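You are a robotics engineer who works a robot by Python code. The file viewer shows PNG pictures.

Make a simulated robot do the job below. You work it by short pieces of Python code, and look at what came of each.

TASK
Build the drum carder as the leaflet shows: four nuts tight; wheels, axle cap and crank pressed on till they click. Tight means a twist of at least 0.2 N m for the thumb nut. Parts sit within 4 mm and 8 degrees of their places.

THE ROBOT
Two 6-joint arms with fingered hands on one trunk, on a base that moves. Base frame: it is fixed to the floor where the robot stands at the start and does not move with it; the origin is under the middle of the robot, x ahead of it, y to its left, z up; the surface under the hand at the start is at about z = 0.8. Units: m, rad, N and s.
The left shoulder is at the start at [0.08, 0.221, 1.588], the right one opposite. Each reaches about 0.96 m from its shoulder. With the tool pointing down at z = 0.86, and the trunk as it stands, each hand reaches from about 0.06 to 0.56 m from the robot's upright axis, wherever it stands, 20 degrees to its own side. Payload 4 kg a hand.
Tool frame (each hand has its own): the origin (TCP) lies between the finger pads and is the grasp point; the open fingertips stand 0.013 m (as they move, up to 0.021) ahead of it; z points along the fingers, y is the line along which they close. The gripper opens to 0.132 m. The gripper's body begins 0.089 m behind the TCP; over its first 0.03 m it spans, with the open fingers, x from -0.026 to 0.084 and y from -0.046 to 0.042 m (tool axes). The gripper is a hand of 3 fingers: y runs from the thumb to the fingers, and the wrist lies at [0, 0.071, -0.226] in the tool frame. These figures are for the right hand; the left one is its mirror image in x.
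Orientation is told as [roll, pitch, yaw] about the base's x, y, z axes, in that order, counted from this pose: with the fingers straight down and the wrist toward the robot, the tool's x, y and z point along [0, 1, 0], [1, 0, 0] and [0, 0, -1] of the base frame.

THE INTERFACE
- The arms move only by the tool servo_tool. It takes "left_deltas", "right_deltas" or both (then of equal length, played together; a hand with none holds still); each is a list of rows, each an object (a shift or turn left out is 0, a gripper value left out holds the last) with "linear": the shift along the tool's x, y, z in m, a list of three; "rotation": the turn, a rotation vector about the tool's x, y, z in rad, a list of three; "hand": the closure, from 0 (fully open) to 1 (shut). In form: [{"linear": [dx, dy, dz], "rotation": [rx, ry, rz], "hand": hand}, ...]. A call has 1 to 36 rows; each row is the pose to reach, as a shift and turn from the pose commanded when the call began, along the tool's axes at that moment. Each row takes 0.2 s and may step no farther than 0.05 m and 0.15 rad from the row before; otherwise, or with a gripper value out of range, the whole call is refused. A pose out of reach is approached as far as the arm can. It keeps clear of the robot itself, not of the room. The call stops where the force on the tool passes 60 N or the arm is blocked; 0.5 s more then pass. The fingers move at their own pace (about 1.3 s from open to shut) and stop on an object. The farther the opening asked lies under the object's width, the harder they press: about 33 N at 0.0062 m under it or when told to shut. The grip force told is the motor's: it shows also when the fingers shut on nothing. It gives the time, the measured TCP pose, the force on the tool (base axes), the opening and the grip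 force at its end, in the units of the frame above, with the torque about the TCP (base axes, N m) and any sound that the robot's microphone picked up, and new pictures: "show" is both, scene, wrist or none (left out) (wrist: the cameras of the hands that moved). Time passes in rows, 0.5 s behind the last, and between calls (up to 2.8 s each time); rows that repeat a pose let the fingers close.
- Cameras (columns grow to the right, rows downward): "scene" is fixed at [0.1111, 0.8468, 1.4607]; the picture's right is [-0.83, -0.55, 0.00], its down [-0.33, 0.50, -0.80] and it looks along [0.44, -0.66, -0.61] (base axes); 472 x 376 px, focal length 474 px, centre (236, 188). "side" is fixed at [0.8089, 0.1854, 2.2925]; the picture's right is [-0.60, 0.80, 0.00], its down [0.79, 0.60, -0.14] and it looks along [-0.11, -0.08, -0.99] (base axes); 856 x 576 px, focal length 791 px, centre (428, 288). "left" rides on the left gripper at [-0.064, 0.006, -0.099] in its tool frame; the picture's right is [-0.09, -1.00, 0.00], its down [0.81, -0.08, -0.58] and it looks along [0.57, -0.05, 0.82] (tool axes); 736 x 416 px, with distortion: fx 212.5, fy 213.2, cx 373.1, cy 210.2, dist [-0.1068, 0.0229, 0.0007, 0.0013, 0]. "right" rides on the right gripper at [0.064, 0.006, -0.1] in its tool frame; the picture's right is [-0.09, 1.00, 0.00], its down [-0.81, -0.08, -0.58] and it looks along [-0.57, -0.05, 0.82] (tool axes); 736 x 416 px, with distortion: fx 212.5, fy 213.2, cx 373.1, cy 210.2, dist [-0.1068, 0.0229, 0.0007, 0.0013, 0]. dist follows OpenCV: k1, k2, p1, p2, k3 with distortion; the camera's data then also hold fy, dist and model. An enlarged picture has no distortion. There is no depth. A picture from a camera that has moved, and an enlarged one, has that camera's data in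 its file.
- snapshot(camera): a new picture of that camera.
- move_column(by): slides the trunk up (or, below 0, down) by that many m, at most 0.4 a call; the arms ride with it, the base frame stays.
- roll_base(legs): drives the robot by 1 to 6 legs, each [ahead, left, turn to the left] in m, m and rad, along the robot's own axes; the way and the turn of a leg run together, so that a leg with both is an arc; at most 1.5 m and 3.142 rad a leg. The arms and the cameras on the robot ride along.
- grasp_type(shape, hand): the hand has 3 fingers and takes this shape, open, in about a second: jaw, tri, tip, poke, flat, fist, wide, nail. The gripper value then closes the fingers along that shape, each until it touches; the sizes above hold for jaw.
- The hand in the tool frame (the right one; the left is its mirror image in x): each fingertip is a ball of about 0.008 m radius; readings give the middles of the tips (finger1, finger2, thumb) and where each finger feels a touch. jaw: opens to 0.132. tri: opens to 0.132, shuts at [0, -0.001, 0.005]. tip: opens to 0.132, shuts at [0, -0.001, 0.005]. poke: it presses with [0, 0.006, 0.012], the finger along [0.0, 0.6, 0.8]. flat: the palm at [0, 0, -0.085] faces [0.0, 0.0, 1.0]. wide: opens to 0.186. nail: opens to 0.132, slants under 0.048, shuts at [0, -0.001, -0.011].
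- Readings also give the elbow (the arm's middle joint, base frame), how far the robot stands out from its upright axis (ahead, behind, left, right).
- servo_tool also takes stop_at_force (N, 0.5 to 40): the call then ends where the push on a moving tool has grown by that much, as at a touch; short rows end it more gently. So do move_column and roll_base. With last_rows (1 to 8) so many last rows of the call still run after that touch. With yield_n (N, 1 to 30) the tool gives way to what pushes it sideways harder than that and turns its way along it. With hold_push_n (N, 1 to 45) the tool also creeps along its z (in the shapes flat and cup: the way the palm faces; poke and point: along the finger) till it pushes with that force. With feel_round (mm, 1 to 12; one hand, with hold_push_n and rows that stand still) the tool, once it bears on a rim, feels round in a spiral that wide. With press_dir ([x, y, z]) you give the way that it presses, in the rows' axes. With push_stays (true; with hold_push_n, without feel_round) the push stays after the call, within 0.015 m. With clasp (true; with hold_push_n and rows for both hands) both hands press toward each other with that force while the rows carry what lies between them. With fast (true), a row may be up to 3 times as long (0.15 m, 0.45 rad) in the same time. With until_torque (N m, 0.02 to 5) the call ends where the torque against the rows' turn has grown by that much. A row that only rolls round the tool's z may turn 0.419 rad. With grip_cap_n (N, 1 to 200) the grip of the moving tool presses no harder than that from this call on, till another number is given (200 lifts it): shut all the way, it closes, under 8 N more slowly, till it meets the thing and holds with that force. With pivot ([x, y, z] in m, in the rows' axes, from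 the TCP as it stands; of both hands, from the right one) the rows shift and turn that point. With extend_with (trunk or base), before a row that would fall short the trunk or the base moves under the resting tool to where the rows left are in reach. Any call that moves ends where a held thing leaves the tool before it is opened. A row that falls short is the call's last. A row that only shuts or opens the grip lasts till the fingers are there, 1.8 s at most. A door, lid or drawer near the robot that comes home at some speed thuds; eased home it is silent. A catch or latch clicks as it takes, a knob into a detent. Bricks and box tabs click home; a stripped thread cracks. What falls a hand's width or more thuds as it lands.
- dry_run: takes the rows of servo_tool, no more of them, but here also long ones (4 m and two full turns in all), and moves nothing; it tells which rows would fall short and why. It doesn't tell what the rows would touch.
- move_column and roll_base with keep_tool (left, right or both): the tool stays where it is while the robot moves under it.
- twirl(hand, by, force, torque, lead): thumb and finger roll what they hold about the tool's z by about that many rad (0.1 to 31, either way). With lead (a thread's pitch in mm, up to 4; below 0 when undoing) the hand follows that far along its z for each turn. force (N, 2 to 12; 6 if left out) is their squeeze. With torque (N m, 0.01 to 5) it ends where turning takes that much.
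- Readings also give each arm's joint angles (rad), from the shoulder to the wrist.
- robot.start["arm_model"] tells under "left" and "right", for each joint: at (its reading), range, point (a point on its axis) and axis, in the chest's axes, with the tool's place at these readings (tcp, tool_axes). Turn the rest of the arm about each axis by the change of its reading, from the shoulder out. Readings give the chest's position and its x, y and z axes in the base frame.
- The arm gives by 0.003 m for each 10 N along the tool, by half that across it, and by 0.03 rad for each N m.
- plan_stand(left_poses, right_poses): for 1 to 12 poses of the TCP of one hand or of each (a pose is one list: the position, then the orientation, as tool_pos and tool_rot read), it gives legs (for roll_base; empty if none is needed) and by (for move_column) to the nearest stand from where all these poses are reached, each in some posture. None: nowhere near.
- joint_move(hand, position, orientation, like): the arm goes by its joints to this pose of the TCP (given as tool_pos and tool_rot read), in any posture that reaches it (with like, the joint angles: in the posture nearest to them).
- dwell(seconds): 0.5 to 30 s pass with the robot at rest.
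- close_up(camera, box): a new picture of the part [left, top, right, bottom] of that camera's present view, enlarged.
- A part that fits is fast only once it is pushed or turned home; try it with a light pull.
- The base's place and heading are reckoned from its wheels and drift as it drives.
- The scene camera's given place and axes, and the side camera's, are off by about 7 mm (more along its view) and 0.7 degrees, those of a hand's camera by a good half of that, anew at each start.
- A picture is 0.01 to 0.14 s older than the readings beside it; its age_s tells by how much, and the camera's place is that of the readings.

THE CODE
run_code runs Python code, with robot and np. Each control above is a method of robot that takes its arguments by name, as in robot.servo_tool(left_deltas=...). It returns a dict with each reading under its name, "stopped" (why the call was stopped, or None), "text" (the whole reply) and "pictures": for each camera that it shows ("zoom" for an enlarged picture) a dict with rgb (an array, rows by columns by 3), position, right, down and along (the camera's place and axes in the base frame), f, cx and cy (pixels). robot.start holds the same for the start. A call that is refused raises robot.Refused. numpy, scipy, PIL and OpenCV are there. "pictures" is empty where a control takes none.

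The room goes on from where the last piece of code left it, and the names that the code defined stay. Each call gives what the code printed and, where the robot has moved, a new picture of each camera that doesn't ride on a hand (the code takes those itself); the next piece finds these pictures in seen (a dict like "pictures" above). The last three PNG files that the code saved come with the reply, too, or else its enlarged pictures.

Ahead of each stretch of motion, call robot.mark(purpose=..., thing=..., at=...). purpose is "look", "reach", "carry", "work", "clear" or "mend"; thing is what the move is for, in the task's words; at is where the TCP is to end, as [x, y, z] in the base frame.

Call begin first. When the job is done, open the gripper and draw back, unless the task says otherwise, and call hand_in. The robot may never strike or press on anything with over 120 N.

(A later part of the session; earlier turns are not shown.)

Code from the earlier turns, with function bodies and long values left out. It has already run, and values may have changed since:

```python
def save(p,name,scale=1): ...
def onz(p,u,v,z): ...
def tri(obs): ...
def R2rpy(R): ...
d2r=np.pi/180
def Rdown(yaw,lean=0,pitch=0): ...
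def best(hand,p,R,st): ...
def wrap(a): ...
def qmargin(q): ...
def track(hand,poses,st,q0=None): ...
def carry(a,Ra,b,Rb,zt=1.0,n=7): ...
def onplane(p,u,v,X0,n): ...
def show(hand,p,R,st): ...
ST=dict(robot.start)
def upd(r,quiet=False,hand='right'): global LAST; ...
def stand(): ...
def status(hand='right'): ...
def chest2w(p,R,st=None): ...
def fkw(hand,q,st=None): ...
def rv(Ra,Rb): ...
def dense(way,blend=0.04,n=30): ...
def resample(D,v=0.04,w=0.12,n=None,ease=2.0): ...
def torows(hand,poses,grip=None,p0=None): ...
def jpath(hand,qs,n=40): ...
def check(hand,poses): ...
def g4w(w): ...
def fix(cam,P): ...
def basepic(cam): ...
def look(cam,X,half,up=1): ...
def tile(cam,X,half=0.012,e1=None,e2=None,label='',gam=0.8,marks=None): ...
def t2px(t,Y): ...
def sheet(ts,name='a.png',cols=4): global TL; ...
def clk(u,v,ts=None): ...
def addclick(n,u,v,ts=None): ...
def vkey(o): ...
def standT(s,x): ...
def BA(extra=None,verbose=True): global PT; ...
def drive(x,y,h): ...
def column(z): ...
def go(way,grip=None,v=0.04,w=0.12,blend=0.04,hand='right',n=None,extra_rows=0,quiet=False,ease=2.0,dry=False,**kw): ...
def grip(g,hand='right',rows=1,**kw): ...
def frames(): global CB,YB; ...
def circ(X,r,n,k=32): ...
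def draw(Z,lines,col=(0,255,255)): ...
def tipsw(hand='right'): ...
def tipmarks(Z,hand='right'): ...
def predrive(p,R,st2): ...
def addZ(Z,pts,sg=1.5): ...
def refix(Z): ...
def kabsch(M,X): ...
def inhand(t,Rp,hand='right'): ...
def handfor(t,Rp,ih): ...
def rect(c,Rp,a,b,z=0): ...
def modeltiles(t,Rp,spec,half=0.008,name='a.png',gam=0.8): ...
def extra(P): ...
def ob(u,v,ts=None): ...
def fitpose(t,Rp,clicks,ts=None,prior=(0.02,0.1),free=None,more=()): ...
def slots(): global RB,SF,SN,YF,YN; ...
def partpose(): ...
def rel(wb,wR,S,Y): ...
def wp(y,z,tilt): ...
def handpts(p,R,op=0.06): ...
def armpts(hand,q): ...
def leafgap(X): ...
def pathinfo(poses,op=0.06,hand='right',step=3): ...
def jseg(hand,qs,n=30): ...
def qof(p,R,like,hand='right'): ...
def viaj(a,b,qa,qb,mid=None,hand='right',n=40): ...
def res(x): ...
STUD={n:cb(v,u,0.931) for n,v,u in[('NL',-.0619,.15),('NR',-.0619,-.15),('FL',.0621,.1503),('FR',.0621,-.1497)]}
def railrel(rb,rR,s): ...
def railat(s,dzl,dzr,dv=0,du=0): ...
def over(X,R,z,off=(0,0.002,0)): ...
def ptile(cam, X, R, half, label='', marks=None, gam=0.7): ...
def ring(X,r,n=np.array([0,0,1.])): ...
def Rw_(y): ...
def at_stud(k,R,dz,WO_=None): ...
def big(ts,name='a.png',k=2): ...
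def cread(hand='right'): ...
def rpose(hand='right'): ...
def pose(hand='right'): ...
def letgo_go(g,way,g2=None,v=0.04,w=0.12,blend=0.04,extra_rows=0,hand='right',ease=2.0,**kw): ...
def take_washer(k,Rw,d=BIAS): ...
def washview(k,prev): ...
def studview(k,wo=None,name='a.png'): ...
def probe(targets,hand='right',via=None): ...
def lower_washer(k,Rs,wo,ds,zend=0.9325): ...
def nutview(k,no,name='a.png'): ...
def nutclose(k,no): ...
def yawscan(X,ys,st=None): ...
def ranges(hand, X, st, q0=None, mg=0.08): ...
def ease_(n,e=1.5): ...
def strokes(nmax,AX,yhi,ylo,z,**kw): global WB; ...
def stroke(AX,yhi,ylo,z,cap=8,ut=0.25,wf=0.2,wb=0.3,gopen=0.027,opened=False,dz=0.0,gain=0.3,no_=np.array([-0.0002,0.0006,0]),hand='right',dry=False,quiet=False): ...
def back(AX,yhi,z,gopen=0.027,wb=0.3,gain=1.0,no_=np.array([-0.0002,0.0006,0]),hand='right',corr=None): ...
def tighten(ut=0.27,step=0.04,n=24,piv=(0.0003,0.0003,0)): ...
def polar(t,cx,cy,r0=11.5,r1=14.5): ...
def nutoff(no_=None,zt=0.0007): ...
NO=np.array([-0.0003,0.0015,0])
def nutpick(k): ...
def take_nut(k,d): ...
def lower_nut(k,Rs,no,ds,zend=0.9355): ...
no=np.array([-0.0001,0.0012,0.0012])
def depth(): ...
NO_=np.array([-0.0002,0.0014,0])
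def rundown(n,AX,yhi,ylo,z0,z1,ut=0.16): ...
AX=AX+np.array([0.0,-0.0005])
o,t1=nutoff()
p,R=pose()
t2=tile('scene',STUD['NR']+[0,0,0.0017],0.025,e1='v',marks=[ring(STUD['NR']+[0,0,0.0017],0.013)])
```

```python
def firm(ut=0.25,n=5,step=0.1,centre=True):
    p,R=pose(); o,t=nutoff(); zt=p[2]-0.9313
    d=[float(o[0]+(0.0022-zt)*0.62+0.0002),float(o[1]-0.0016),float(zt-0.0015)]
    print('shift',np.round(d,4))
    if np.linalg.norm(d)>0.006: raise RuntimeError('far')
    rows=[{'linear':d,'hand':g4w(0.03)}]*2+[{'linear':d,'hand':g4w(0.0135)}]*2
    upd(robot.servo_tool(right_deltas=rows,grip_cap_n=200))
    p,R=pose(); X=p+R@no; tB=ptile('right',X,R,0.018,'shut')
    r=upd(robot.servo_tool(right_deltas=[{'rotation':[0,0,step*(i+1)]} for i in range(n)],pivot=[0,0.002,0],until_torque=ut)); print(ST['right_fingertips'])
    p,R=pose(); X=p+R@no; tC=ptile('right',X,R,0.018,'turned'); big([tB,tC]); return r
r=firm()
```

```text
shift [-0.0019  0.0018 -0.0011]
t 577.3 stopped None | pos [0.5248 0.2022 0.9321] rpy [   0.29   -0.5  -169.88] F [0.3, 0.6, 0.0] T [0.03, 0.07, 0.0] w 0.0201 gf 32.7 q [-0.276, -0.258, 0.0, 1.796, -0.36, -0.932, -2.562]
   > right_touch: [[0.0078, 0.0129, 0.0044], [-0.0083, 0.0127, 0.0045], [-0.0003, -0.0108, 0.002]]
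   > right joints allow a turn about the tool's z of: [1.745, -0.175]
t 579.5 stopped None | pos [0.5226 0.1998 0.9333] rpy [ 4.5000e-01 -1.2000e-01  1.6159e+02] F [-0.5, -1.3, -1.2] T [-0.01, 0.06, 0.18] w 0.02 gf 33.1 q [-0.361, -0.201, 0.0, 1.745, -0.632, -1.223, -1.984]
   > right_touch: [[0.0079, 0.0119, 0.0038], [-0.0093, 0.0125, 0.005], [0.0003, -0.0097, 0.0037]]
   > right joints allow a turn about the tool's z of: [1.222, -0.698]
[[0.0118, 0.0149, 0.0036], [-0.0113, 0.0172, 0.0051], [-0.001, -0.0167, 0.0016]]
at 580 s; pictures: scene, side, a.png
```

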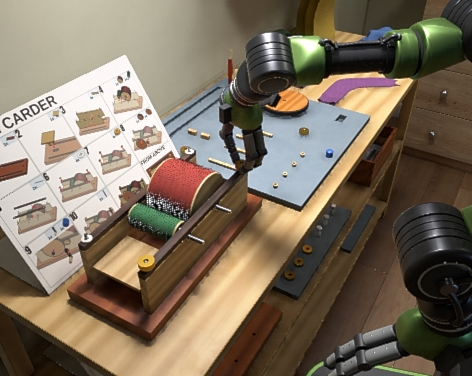

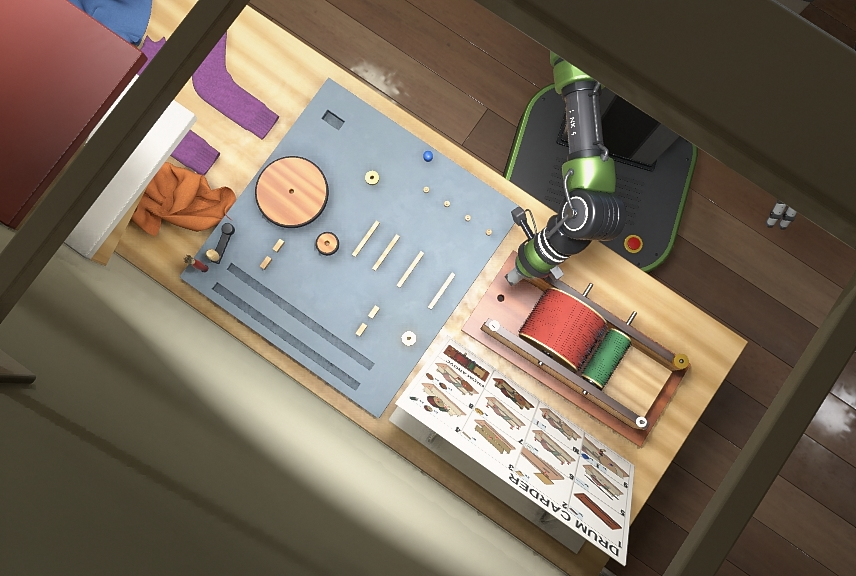

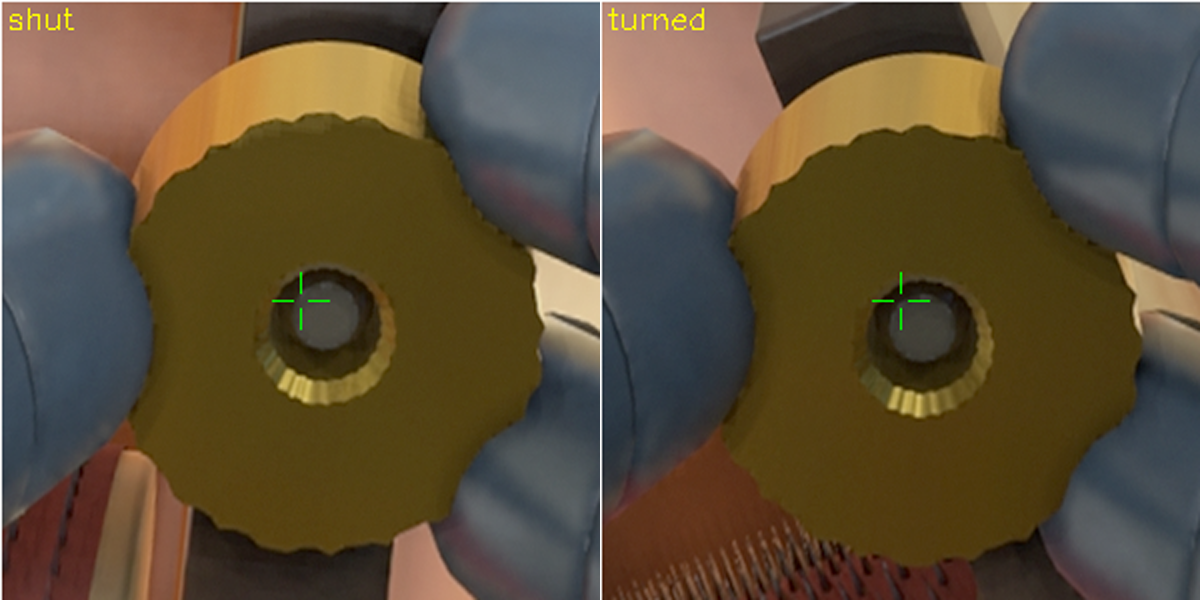

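```python
r=upd(robot.dwell(seconds=0.5)); b=max(0.0,ST['right_torque'][2])
p,R=pose(); X=p+R@no; tB=ptile('right',X,R,0.018,'before')
r=upd(robot.servo_tool(right_deltas=[{'rotation':[0,0,0.12*(i+1)]} for i in range(3)],pivot=[0,0.002,0],until_torque=round(max(0.27-b,0.05),3))); print(ST['right_fingertips'])
p,R=pose(); X=p+R@no; tC=ptile('right',X,R,0.018,'turned'); big([tB,tC])
```

```text
t 580.0 stopped None | pos [0.5226 0.1999 0.9336] rpy [ 4.6000e-01 -1.3000e-01  1.6155e+02] F [-0.2, -2.4, 0.1] T [0.01, 0.05, 0.2] w 0.02 gf 32.6 q [-0.363, -0.201, 0.0, 1.747, -0.632, -1.225, -1.983]
   > right_touch: [[0.0081, 0.0114, 0.0035], [-0.0092, 0.0132, 0.0059], [0.0002, -0.0098, 0.0031]]
t 581.4 stopped stopped in row 3 (right hand): the torque grew by the amount asked; the commanded pose is now the measured one | pos [0.5217 0.1998 0.9324] rpy [  0.36  -0.32 143.4 ] F [0.0, -3.2, 0.0] T [0.0, -0.02, 0.25] w 0.0198 gf 33.4 q [-0.384, -0.147, 0.0, 1.695, -0.688, -1.433, -1.709]
   > right_touch: [[0.0073, 0.0114, 0.0042], [-0.0087, 0.0128, 0.0048], [-0.0005, -0.0102, 0.0029]]
   > right joints allow a turn about the tool's z of: [0.873, -1.047]
   > stopped in row 3 (right hand): the torque grew by the amount asked; the commanded pose is now the measured one
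[[0.0118, 0.0149, 0.0036], [-0.0113, 0.0172, 0.0051], [0.0007, -0.0162, 0.0029]]
at 581 s; pictures: scene, side, a.png
```

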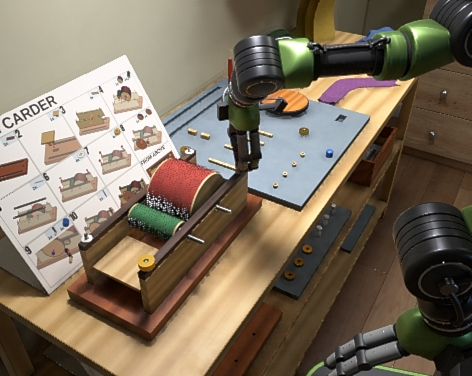

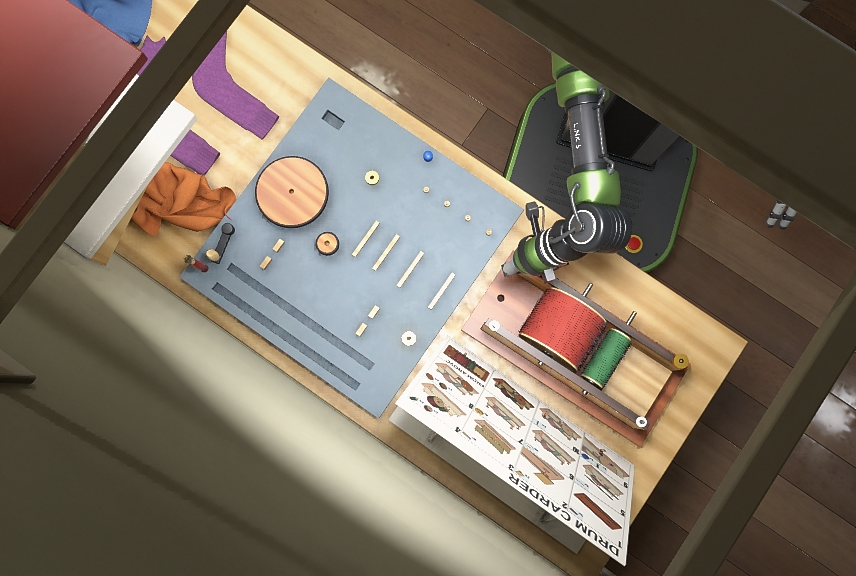

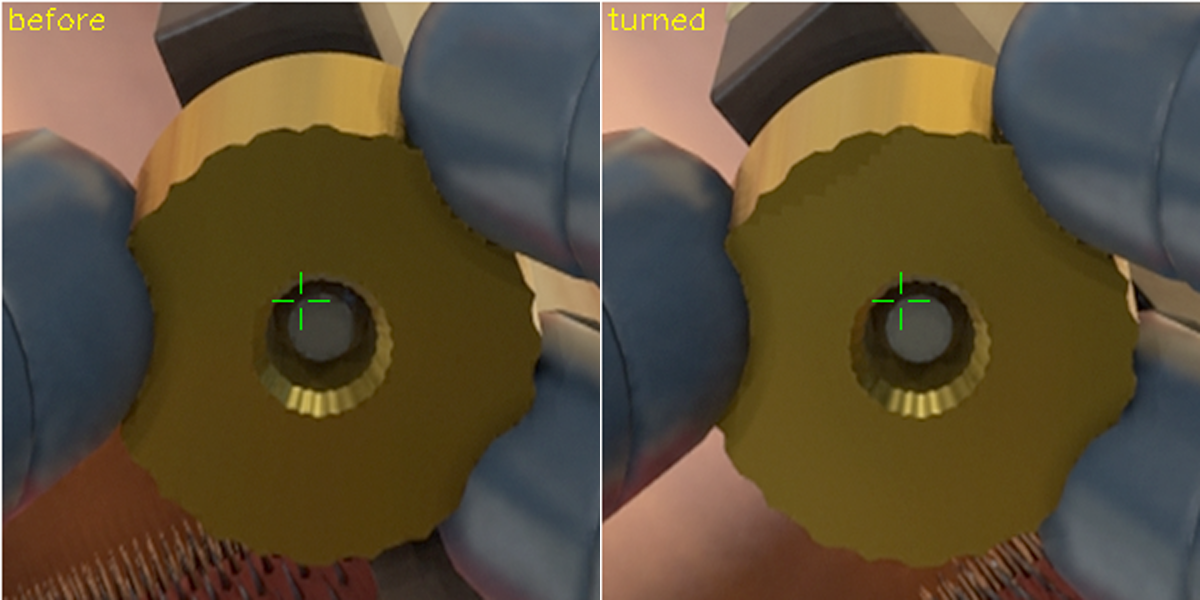

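```python
r=upd(robot.servo_tool(right_deltas=[{'rotation':[0,0,0.11*(i+1)]} for i in range(2)],pivot=[0,0.002,0])); print(ST['right_fingertips'])
p,R=pose(); X=p+R@no; tD=ptile('right',X,R,0.018,'turned'); big([tC,tD])
```

```text
t 582.4 stopped None | pos [0.5214 0.1971 0.9329] rpy [  0.29  -0.38 130.94] F [-1.2, -4.7, -0.3] T [0.05, -0.05, 0.1] w 0.02 gf 33.0 q [-0.384, -0.112, 0.0, 1.662, -0.693, -1.576, -1.539]
   > right_touch: [[0.0071, 0.0093, 0.0036], [-0.0086, 0.0146, 0.0032], [-0.0013, -0.011, 0.0025]]
   > right joints allow a turn about the tool's z of: [0.698, -1.222]
[[0.0125, 0.0111, 0.0025], [-0.013, 0.0183, 0.0041], [0.0007, -0.0162, 0.0029]]
at 582 s; pictures: scene, side, a.png
```

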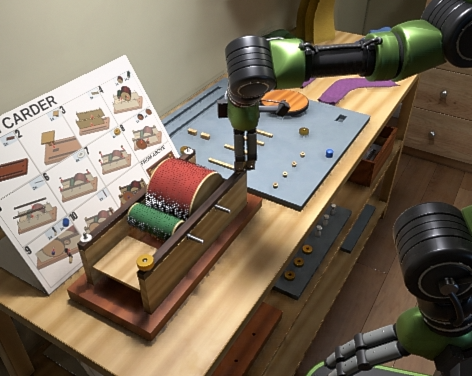

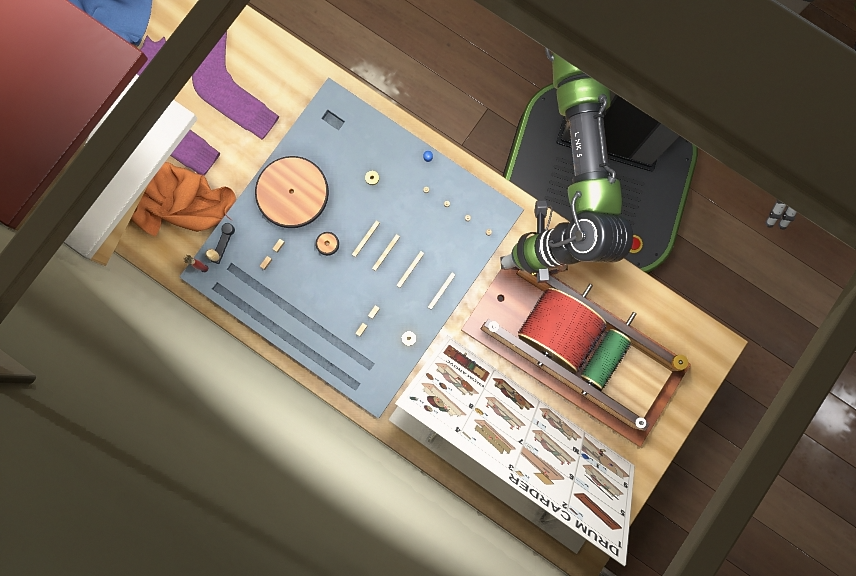

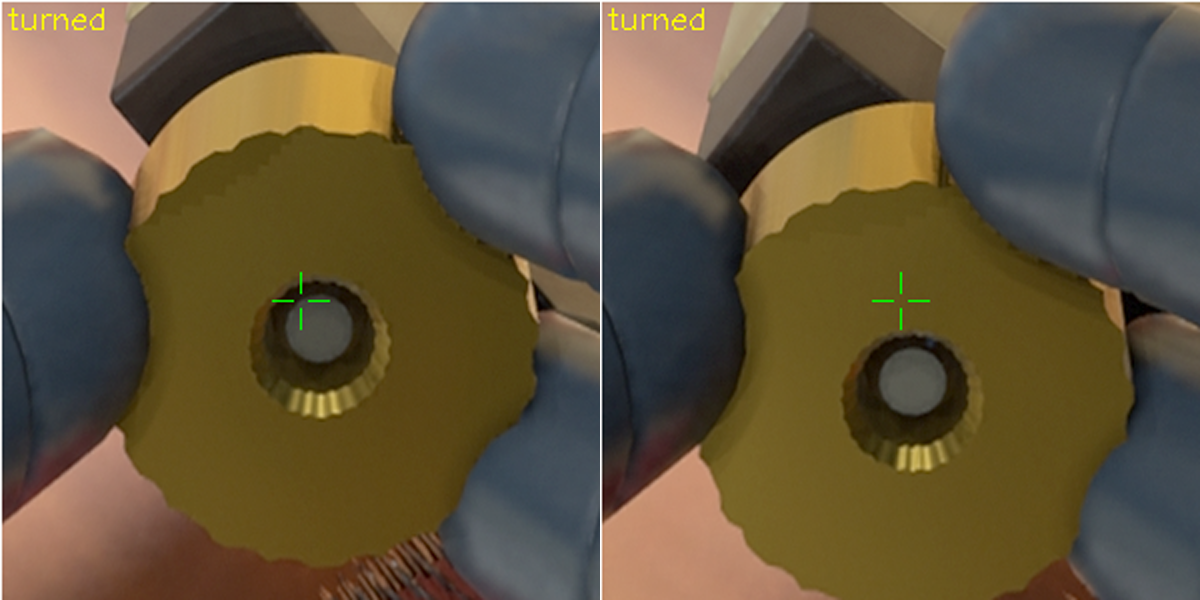

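```python
Zs=look('side',np.array([0.77,0.16,0.92]),0.12); save(Zs['rgb'],'a.png'); ZA=Zs
Zc=look('scene',np.array([0.77,0.16,0.95]),0.14,up=2); save(Zc['rgb'],'b.png'); ZB=Zc
p,R=pose(); Zh=look('scene',p+[0,0,0.08],0.11,up=2); ZH=Zh
save(Zh['rgb'],'c.png')
```

```text
at 582 s; pictures: a.png, b.png, c.png
```

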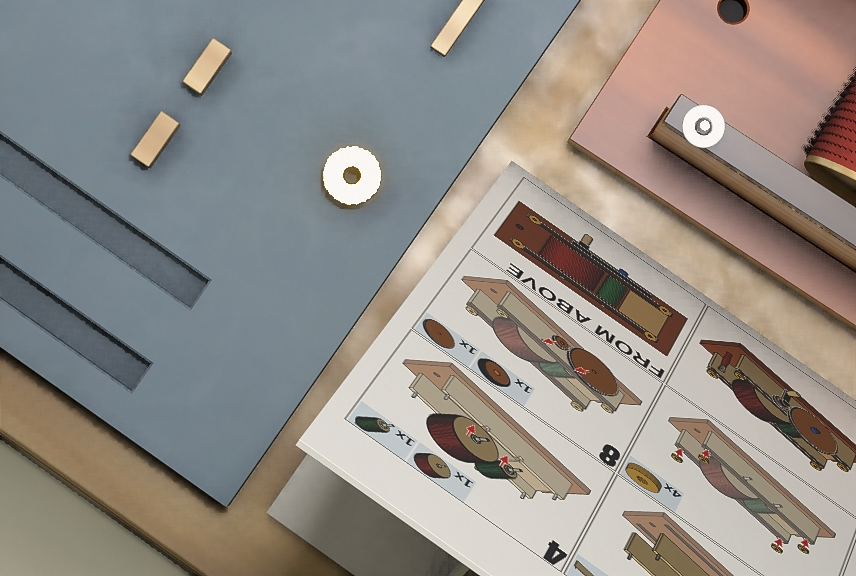

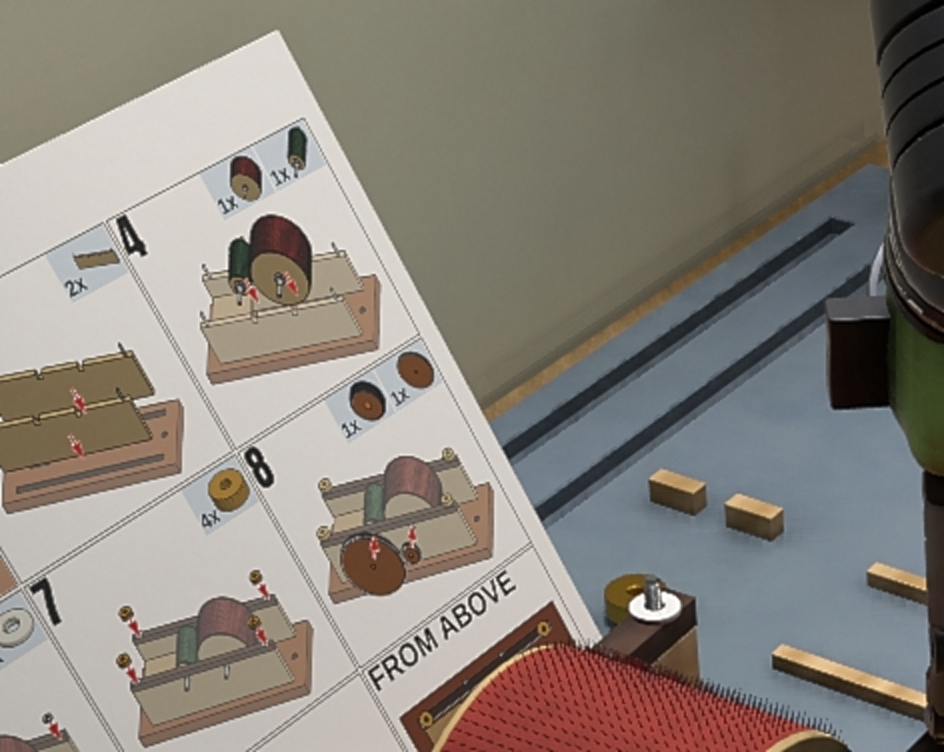

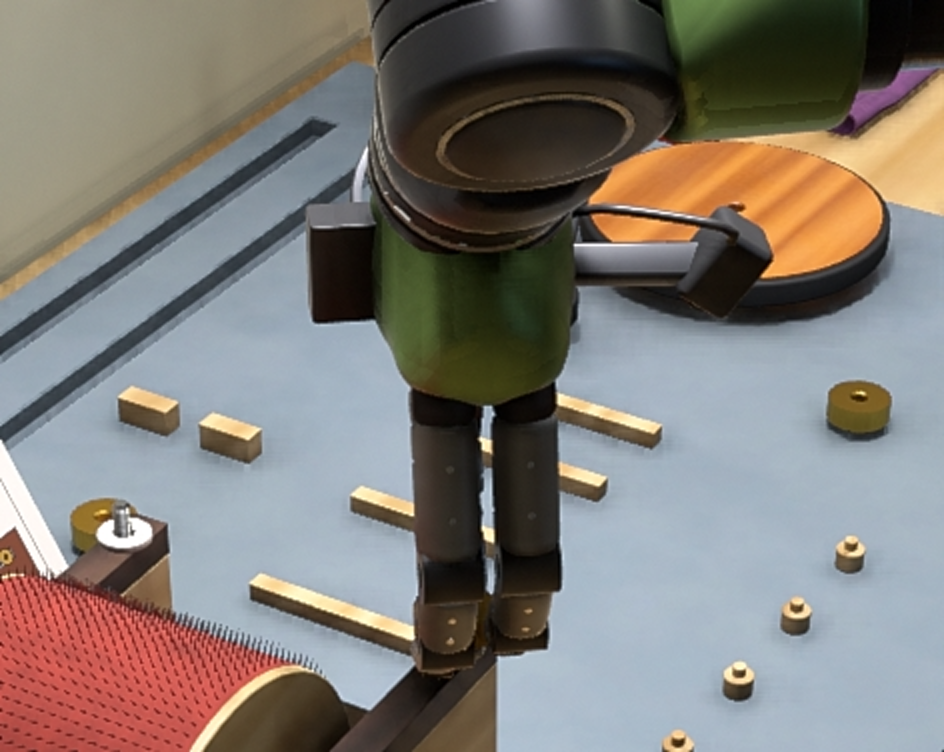

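```python
Ltop,e=tri([(ZA,299,444),(ZB,278,31)]); Lbot=onz(ZA,511,162,0.808); print(Ltop,e,Lbot)
# box on the hand, in tool axes (take its faces at tool y=+-0.012)
p,R=pose()
for uv in((307,205),(311,322),(375,205),(375,322)):
    print(np.round(R.T@(onplane(ZH,*uv,p+R[:,1]*0.012,R[:,1])-p),4))
Ln=np.cross(Ltop-Lbot,[-0.047,1,0]); Ln/=np.linalg.norm(Ln)
def dleaf(P):
    ev=(Ltop-Lbot); L=np.linalg.norm(ev); ev=ev/L; ey=np.array([-0.047,1,0.]); ey-=ev*(ey@ev); ey/=np.linalg.norm(ey)
    d=P-Lbot; a=np.clip(d@ev,0,L); b=np.clip(d@ey,0,0.43); return np.linalg.norm(d-a[:,None]*ev-b[:,None]*ey,axis=1)
def boxpts(x0,x1,y0,y1,z0,z1): return np.array([[x,y,z] for x in np.linspace(x0,x1,4) for y in np.linspace(y0,y1,4) for z in np.linspace(z0,z1,5)])
HP={'box':boxpts(-0.052,-0.03,-0.016,0.016,-0.135,-0.085),'palm':boxpts(-0.03,0.03,-0.046,0.046,-0.14,-0.075),'fing':boxpts(-0.021,0.021,0.02,0.058,-0.075,-0.01),'thumb':boxpts(-0.01,0.01,-0.062,-0.02,-0.075,-0.01)}
for y in(130,140,150,160,170):
    Rr=Rw_(y); q=PT['nutA']-Rr@NO; q[2]=0.832
    print(y,{k:round(float(min(dleaf(q+[0,0,dz]+v@Rr.T).min() for dz in(0,0.03,0.06)))*1e3,1) for k,v in HP.items()})
```

```text
[0.84839072 0.15941829 1.06528314] [0.0007426439356812187, 0.0007426439356812373] [0.69866283 0.15292478 0.808     ]
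[-0.0476  0.012  -0.1438]
[-0.0474  0.012  -0.1075]
[-0.0288  0.012  -0.1426]
[-0.0292  0.012  -0.1062]
130 {'box': 11.6, 'palm': 12.2, 'fing': 0.1, 'thumb': 65.7}
140 {'box': 6.6, 'palm': 20.3, 'fing': 1.1, 'thumb': 62.0}
150 {'box': 3.2, 'palm': 22.7, 'fing': 10.4, 'thumb': 57.9}
160 {'box': 5.3, 'palm': 24.1, 'fing': 19.1, 'thumb': 53.8}
170 {'box': 5.7, 'palm': 27.2, 'fing': 26.6, 'thumb': 49.8}
at 582 s; pictures: none, as the robot has not moved
```

```python
p,R=pose()
robot.mark(purpose='clear',thing='thumb nut',at=[float(p[0]),float(p[1]),0.97])
grip(g4w(0.037))
p,R=pose()
Rn=Rw_(165); pg=PT['nutA']-Rn@NO; pg[2]=0.832
robot.mark(purpose='reach',thing='thumb nut',at=[float(x) for x in pg])
way=[(p+[0,0,0.045],R),(np.array([0.62,0.10,0.975]),Rw_(152)),(pg+[-0.01,-0.008,0.07],Rn),(pg+[0,-0.001,0.014],Rn)]
go(way,v=0.04,blend=[0.025,0.06,0.04],ease=2.5)
t1=nutpick('nutA'); t2=tile('scene',STUD['NR']-[0,0,0.005],0.025,e1='v',marks=[ring(STUD['NR']+[0,0,0.0017],0.013)]); big([t1,t2])
p,R=pose(); print(R.T@(PT['nutA']-p))
```

```text
t 585.0 stopped None | pos [0.5217 0.1985 0.9309] rpy [  0.28  -0.45 130.74] F [0.3, 0.0, 0.5] T [0.01, 0.03, -0.03] w 0.0378 gf 0.0 q [-0.382, -0.11, 0.0, 1.656, -0.693, -1.571, -1.538]
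   > right joints allow a turn about the tool's z of: [0.698, -1.222]
   tips [[0.0121, 0.0267, 0.0046], [-0.0114, 0.0262, 0.0048], [0.0005, -0.0281, 0.005]]
  IK: lim margin 0.38, maxstep 0.22, end q [ 0.17  0.34  0.    0.82 -0.54 -0.58 -2.32] min|q6| 0.58
t 587.8 stopped None | pos [0.7496 0.0997 0.8484] rpy [3.0000e-02 6.0000e-02 1.6474e+02] F [0.1, 0.4, -0.4] T [-0.01, 0.0, 0.01] w 0.0377 gf 0.1 q [0.152, 0.337, 0.0, 0.845, -0.539, -0.606, -2.314]
   > right joints allow a turn about the tool's z of: [0.873, -0.349]
[-0.00044848  0.00168584  0.0175173 ]
at 588 s; pictures: scene, side, a.png
```

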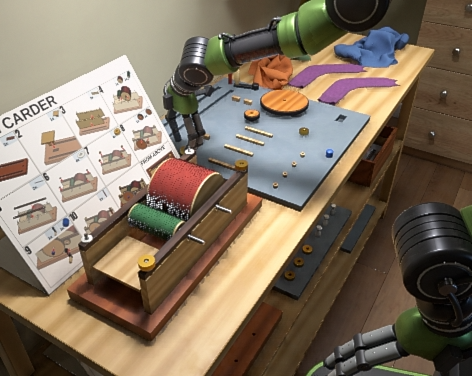

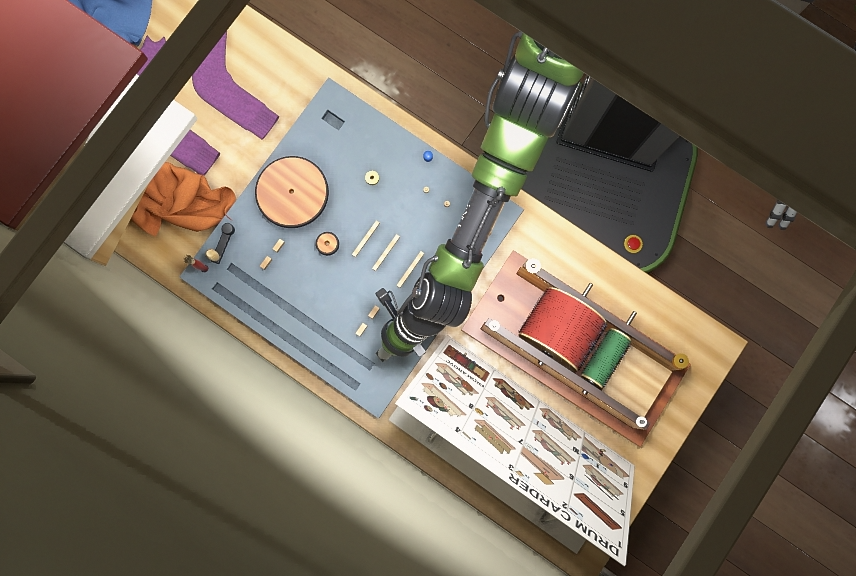

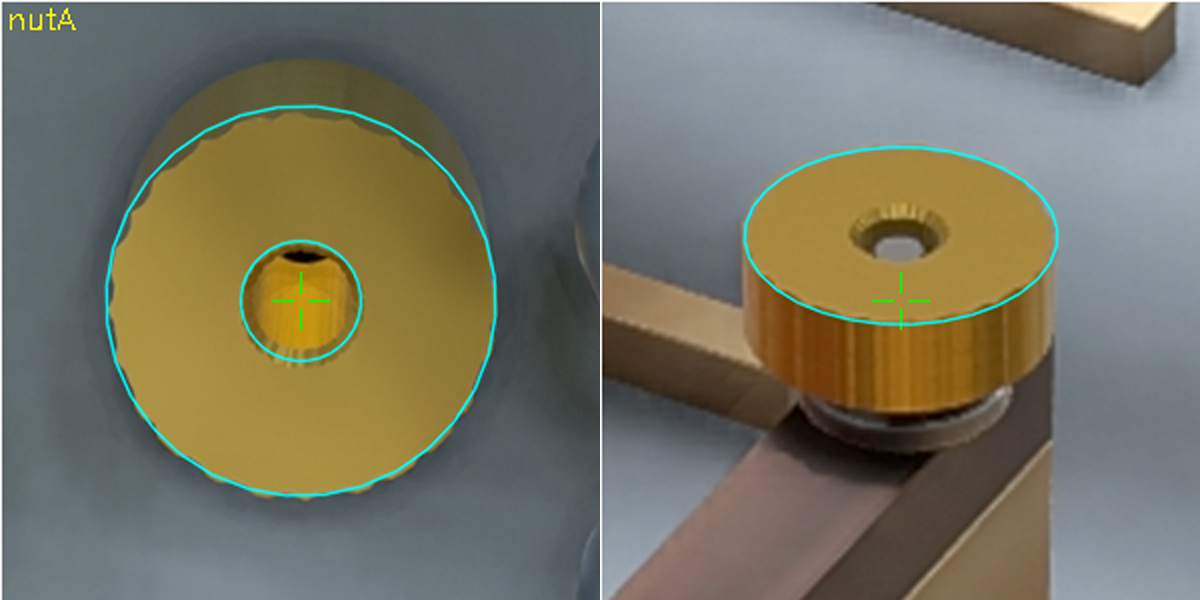

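```python
def take_nut(k,d):
    p,R=pose(); Rn=Rw_(R2rpy(R)[2]/d2r); pg=PT[k]+R@np.array([d[0],d[1],0])-Rn@NO; pg[2]=0.8317
    go([(pg,Rn)],v=0.005,ease=1,stop_at_force=2.5)
    grip(1.0,grip_cap_n=10)
    p,R=pose(); o=R.T@(PT[k]-p); print('nut in tool',o)
    tl=LAST['text'].split('right_touch')[1].split('\n')[0] if 'right_touch' in LAST['text'] else '-,'
    return ('-,' not in tl and '-]' not in tl and o[2]<0.0028),o[2]
ok,zt=take_nut('nutA',(-0.0003,0.0001))
no=np.array([-0.0001,0.0012,zt])
if ok:
    Rs=Rw_(184)
    robot.mark(purpose='carry',thing='thumb nut',at=[float(STUD['FR'][0]),float(STUD['FR'][1]),0.938])
    p,R=pose(); ph=at_stud('FR',Rs,0.042,no)
    go([(p+[-0.003,-0.002,0.04],R),(np.array([0.68,0.115,0.985]),Rw_(172)),(ph+[0,0,0.018],Rs),(ph,Rs)],v=0.033,blend=[0.025,0.05,0.016],ease=3,extra_rows=1)
    nutview('FR',no)
```

```text
t 589.5 stopped None | pos [0.7504 0.0995 0.8318] rpy [9.0000e-02 7.0000e-02 1.6478e+02] F [-0.3, -0.4, 0.4] T [0.04, 0.0, 0.0] w 0.0377 gf 0.1 q [0.15, 0.38, 0.0, 0.719, -0.609, -0.538, -2.231]
   > right joints allow a turn about the tool's z of: [0.524, -0.175]
t 591.0 stopped None | pos [0.7504 0.0995 0.8319] rpy [1.2000e-01 4.0000e-02 1.6479e+02] F [-0.8, -0.4, 1.3] T [-0.02, 0.03, 0.0] w 0.0186 gf 9.1 q [0.15, 0.38, 0.0, 0.721, -0.607, -0.538, -2.232]
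   > right_touch: [[0.0088, 0.0141, 0.0065], [-0.0066, 0.0143, 0.0051], [-0.0004, -0.0101, 0.0043]]
   > right joints allow a turn about the tool's z of: [0.524, -0.175]
   tips [[0.0124, 0.0182, 0.0052], [-0.0123, 0.0183, 0.0053], [-0.0002, -0.016, 0.0038]]
nut in tool [-0.00043909  0.0024694   0.00101629]
  IK: lim margin 0.32, maxstep 0.18, end q [-0.11  0.02  0.    1.64 -0.3  -1.02 -2.66] min|q6| 0.55
t 593.9 stopped None | pos [0.646  0.2096 0.9742] rpy [ 2.0000e-02 -1.0000e-02 -1.7573e+02] F [-0.1, 0.2, -0.4] T [-0.03, 0.0, -0.02] w 0.0187 gf 9.8 q [-0.124, 0.026, 0.0, 1.635, -0.302, -1.025, -2.662]
   > right_touch: [[0.008, 0.0136, 0.0051], [-0.0074, 0.0129, 0.0047], [-0.0003, -0.0097, 0.0041]]
   > right joints allow a turn about the tool's z of: [1.745, -0.175]
nut-stud in tool axes [  0.9   0.1 -41.8]
at 594 s; pictures: scene, side, a.png, b.png
```

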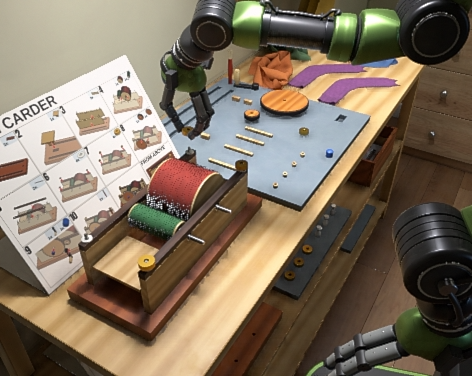

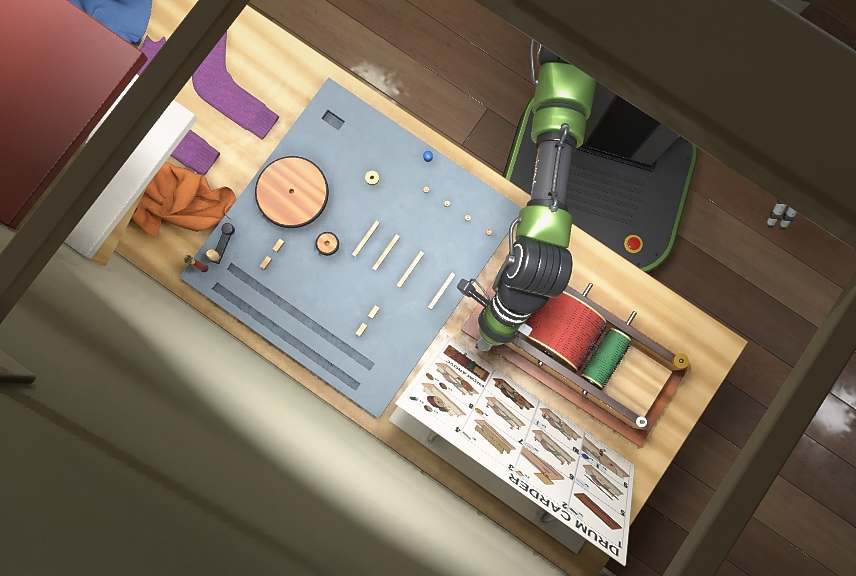

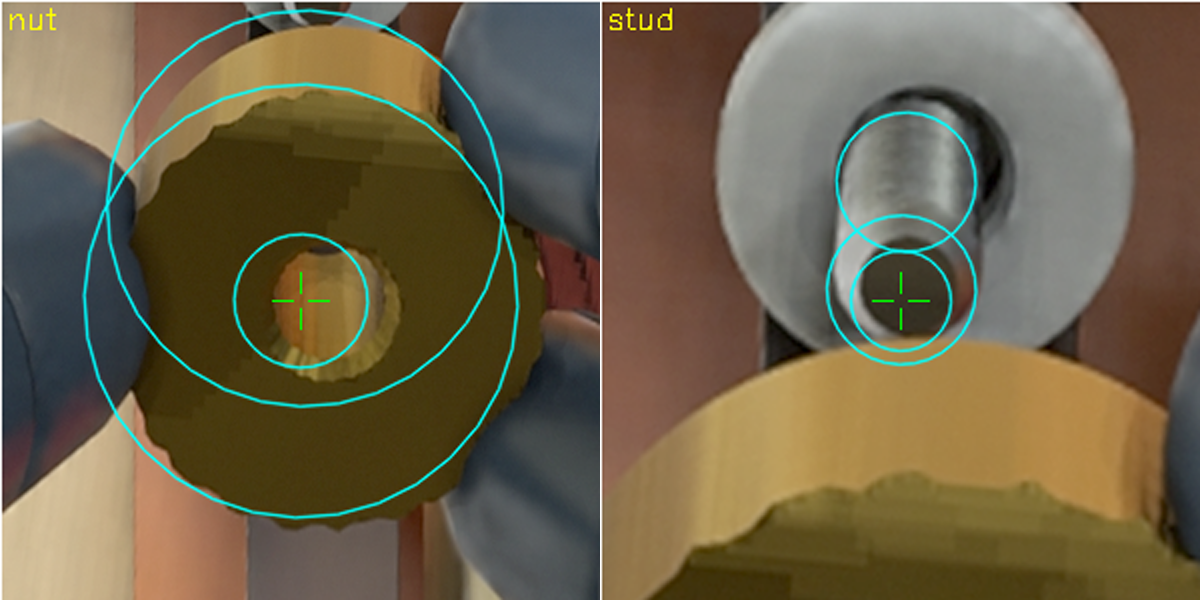

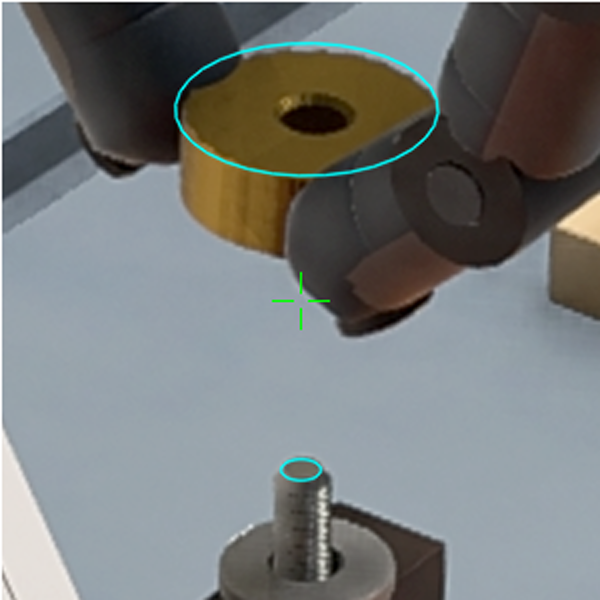

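```python
no=np.array([-0.0007,0.003,0.001])
lower_nut('FR',Rs,no,(0.0005,0.0003))
```

```text
t 597.3 stopped stopped in row 12 (right hand): the force on the tool changed by as much as was asked; the commanded pose now lies on the row's line, as far along as the tool got | pos [0.6479 0.2095 0.9375] rpy [ 1.1000e-01 -9.0000e-02 -1.7631e+02] F [-0.1, 0.6, 0.3] T [-0.04, 0.01, -0.03] w 0.0186 gf 9.9 q [-0.124, 0.037, 0.0, 1.518, -0.33, -0.927, -2.613]
   > right_touch: [[0.0079, 0.0136, 0.0049], [-0.0077, 0.0129, 0.0042], [0.0002, -0.0093, 0.0039]]
   > right joints allow a turn about the tool's z of: [2.094, -0.175]
   > stopped in row 12 (right hand): the force on the tool changed by as much as was asked; the commanded pose now lies on the row's line, as far along as the tool got
cpose [0.64788285 0.20946948 0.93746629] target [0.64752451 0.20953654 0.9355    ] [[0.0115, 0.0175, 0.005], [-0.012, 0.0164, 0.0032], [0.0002, -0.0174, 0.0044]]
at 597 s; pictures: scene, side, a.png
```

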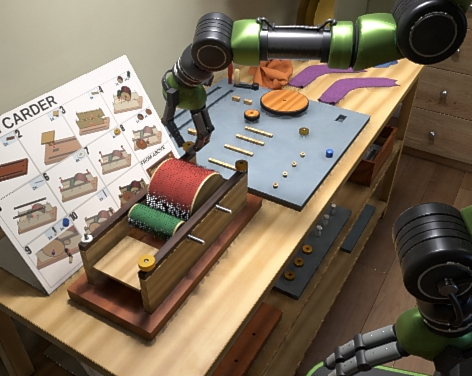

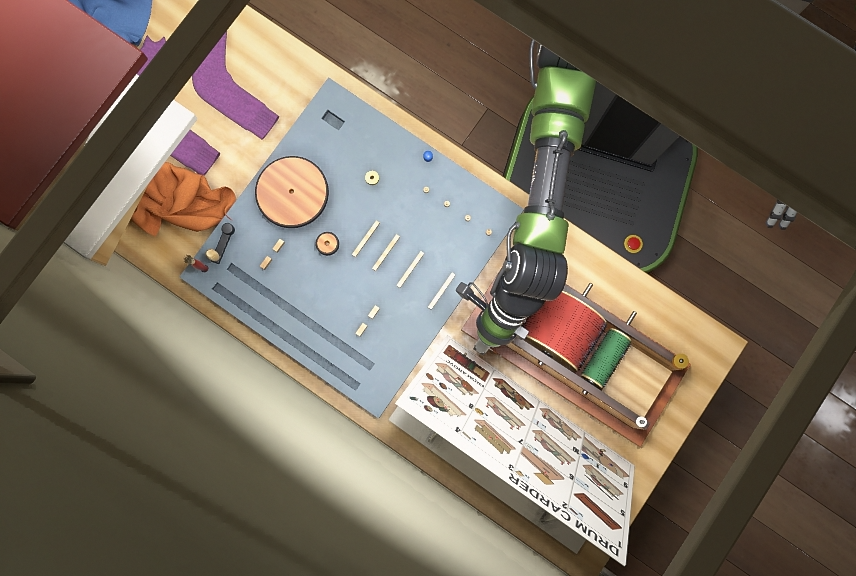

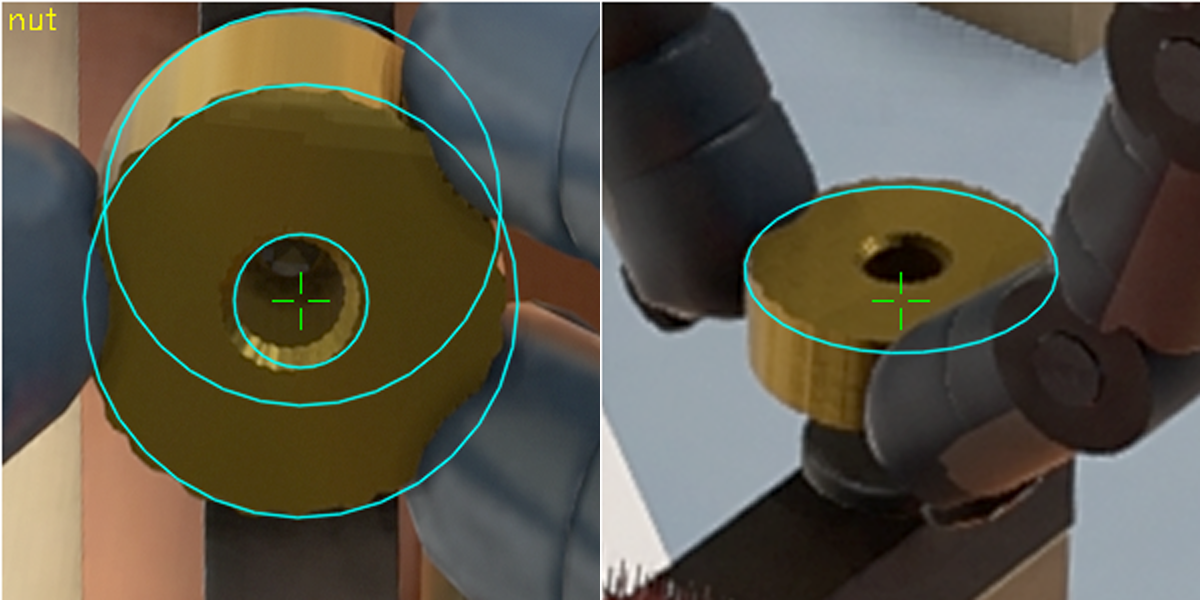

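```python
p,R=pose(); AX=(p+R@np.array([-0.0007,0.0024,0]))[:2]*0.6+STUD['FR'][:2]*0.4; print(AX)
robot.mark(purpose='work',thing='thumb nut',at=[float(AX[0]),float(AX[1]),0.934])
r=stroke(AX,184,76,p[2],dz=0.0008,ut=0.16,no_=np.array([-0.0005,0.0022,0]),gc=1.0,cap=10)
for i in range(3):
    r=stroke(AX,190,76,0.935,dz=0.0003,ut=0.16,no_=NO_,gain=0.5)
    if r['stopped'] or np.hypot(*ST['right_force'][:2])>6: break
nutclose('FR',no)
```

```text
[0.64516364 0.21022677]
stroke 11 rows 2.7s pos [0.6441 0.2101 0.9365] rpy [-0.3, 0.3, 75.9] F [0.6, -2.3, 2.0] T [0.0, 0.0, 0.03] w 0.0188 gf 10.3 | None []
stroke 22 rows 6.6s pos [0.6448 0.209  0.9346] rpy [-0.1, -0.0, 76.5] F [-0.9, -0.3, 1.0] T [0.06, -0.02, 0.05] w 0.0211 gf 12.3 | None []
stroke 22 rows 6.8s pos [0.6437 0.209  0.934 ] rpy [0.3, -0.0, 75.7] F [-0.6, 2.3, 0.1] T [0.03, -0.03, 0.0] w 0.0209 gf 12.4 | None []
stroke 22 rows 6.6s pos [0.6446 0.2101 0.9341] rpy [-0.1, -0.0, 76.3] F [-1.7, 1.6, -0.3] T [0.05, -0.01, 0.02] w 0.0207 gf 12.1 | None []
at 620 s; pictures: scene, side, a.png
```

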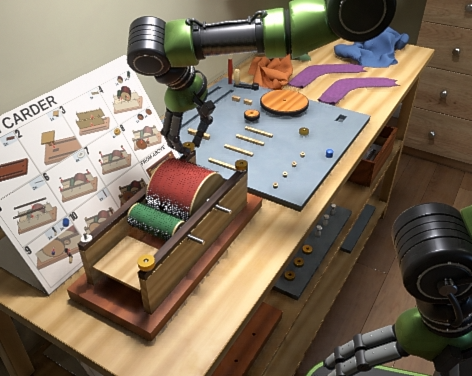

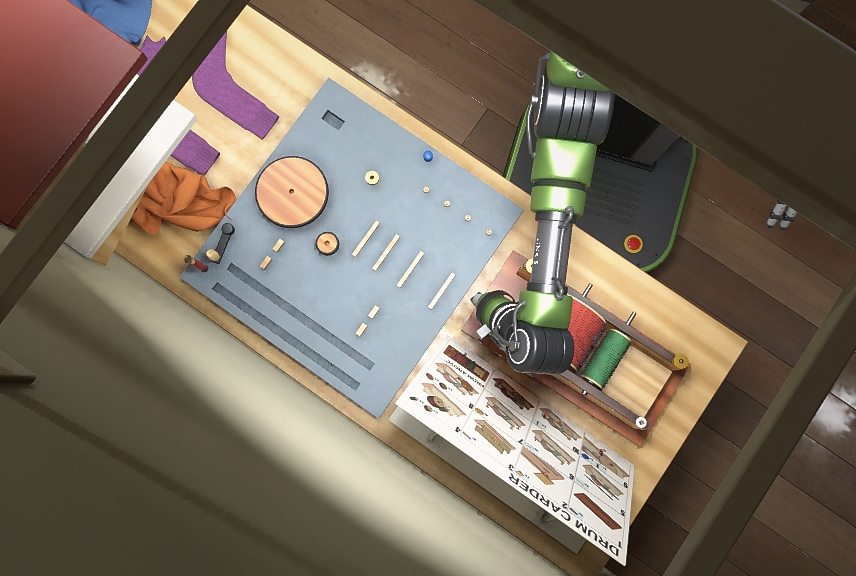

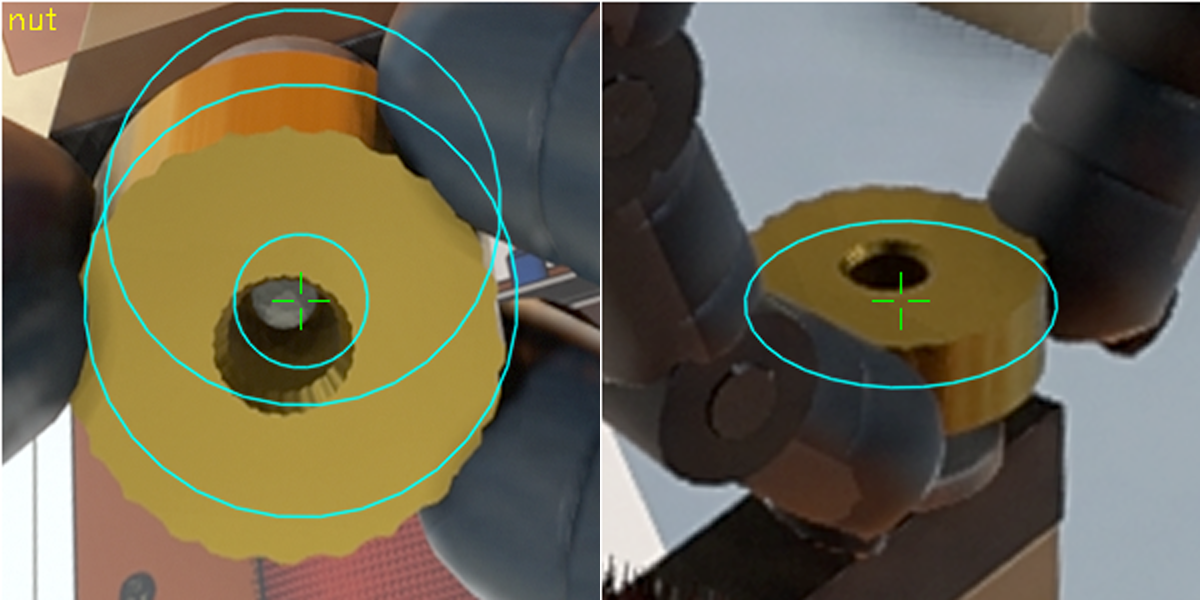

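```python
r=rundown(8,AX+np.array([0.0003,0.0]),190,76,0.9348,0.9338)
nutclose('FR',no)
```

```text
stroke 22 rows 6.9s pos [0.6443 0.2098 0.9344] rpy [0.2, -0.1, 75.7] F [-0.7, 1.1, -0.1] T [0.05, 0.01, 0.07] w 0.0193 gf 10.2 | None []
stroke 22 rows 6.9s pos [0.6441 0.2096 0.9355] rpy [0.0, -0.2, 75.9] F [-1.2, 1.5, 0.2] T [0.04, -0.02, 0.02] w 0.02 gf 8.3 | None []
stroke 22 rows 6.5s pos [0.645  0.2082 0.9349] rpy [0.0, -0.0, 76.0] F [-1.6, 2.5, 0.8] T [0.0, 0.02, 0.05] w 0.0183 gf 11.9 | None []
stroke 22 rows 7.0s pos [0.6449 0.2096 0.9351] rpy [-0.2, 0.2, 76.1] F [-1.6, 1.3, 0.4] T [-0.01, -0.03, 0.02] w 0.0194 gf 8.5 | None []
stroke 22 rows 6.9s pos [0.6452 0.2087 0.9337] rpy [0.1, 0.1, 76.0] F [-2.4, 2.1, -0.4] T [0.0, 0.01, 0.02] w 0.0198 gf 11.4 | None []
stroke 22 rows 6.6s pos [0.6437 0.2083 0.9348] rpy [-0.0, -0.2, 76.0] F [-1.7, 0.1, 0.0] T [-0.02, 0.02, 0.01] w 0.0185 gf 12.4 | None []
stroke 22 rows 6.6s pos [0.645  0.2093 0.9328] rpy [-0.1, -0.1, 76.1] F [-0.6, 2.8, -0.7] T [0.03, 0.01, 0.04] w 0.0193 gf 12.4 | None []
stroke 22 rows 6.9s pos [0.6453 0.2093 0.9334] rpy [-0.0, 0.1, 75.8] F [-1.4, 3.5, 0.6] T [0.01, 0.0, 0.02] w 0.0211 gf 12.2 | None []
at 674 s; pictures: scene, side, a.png
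```

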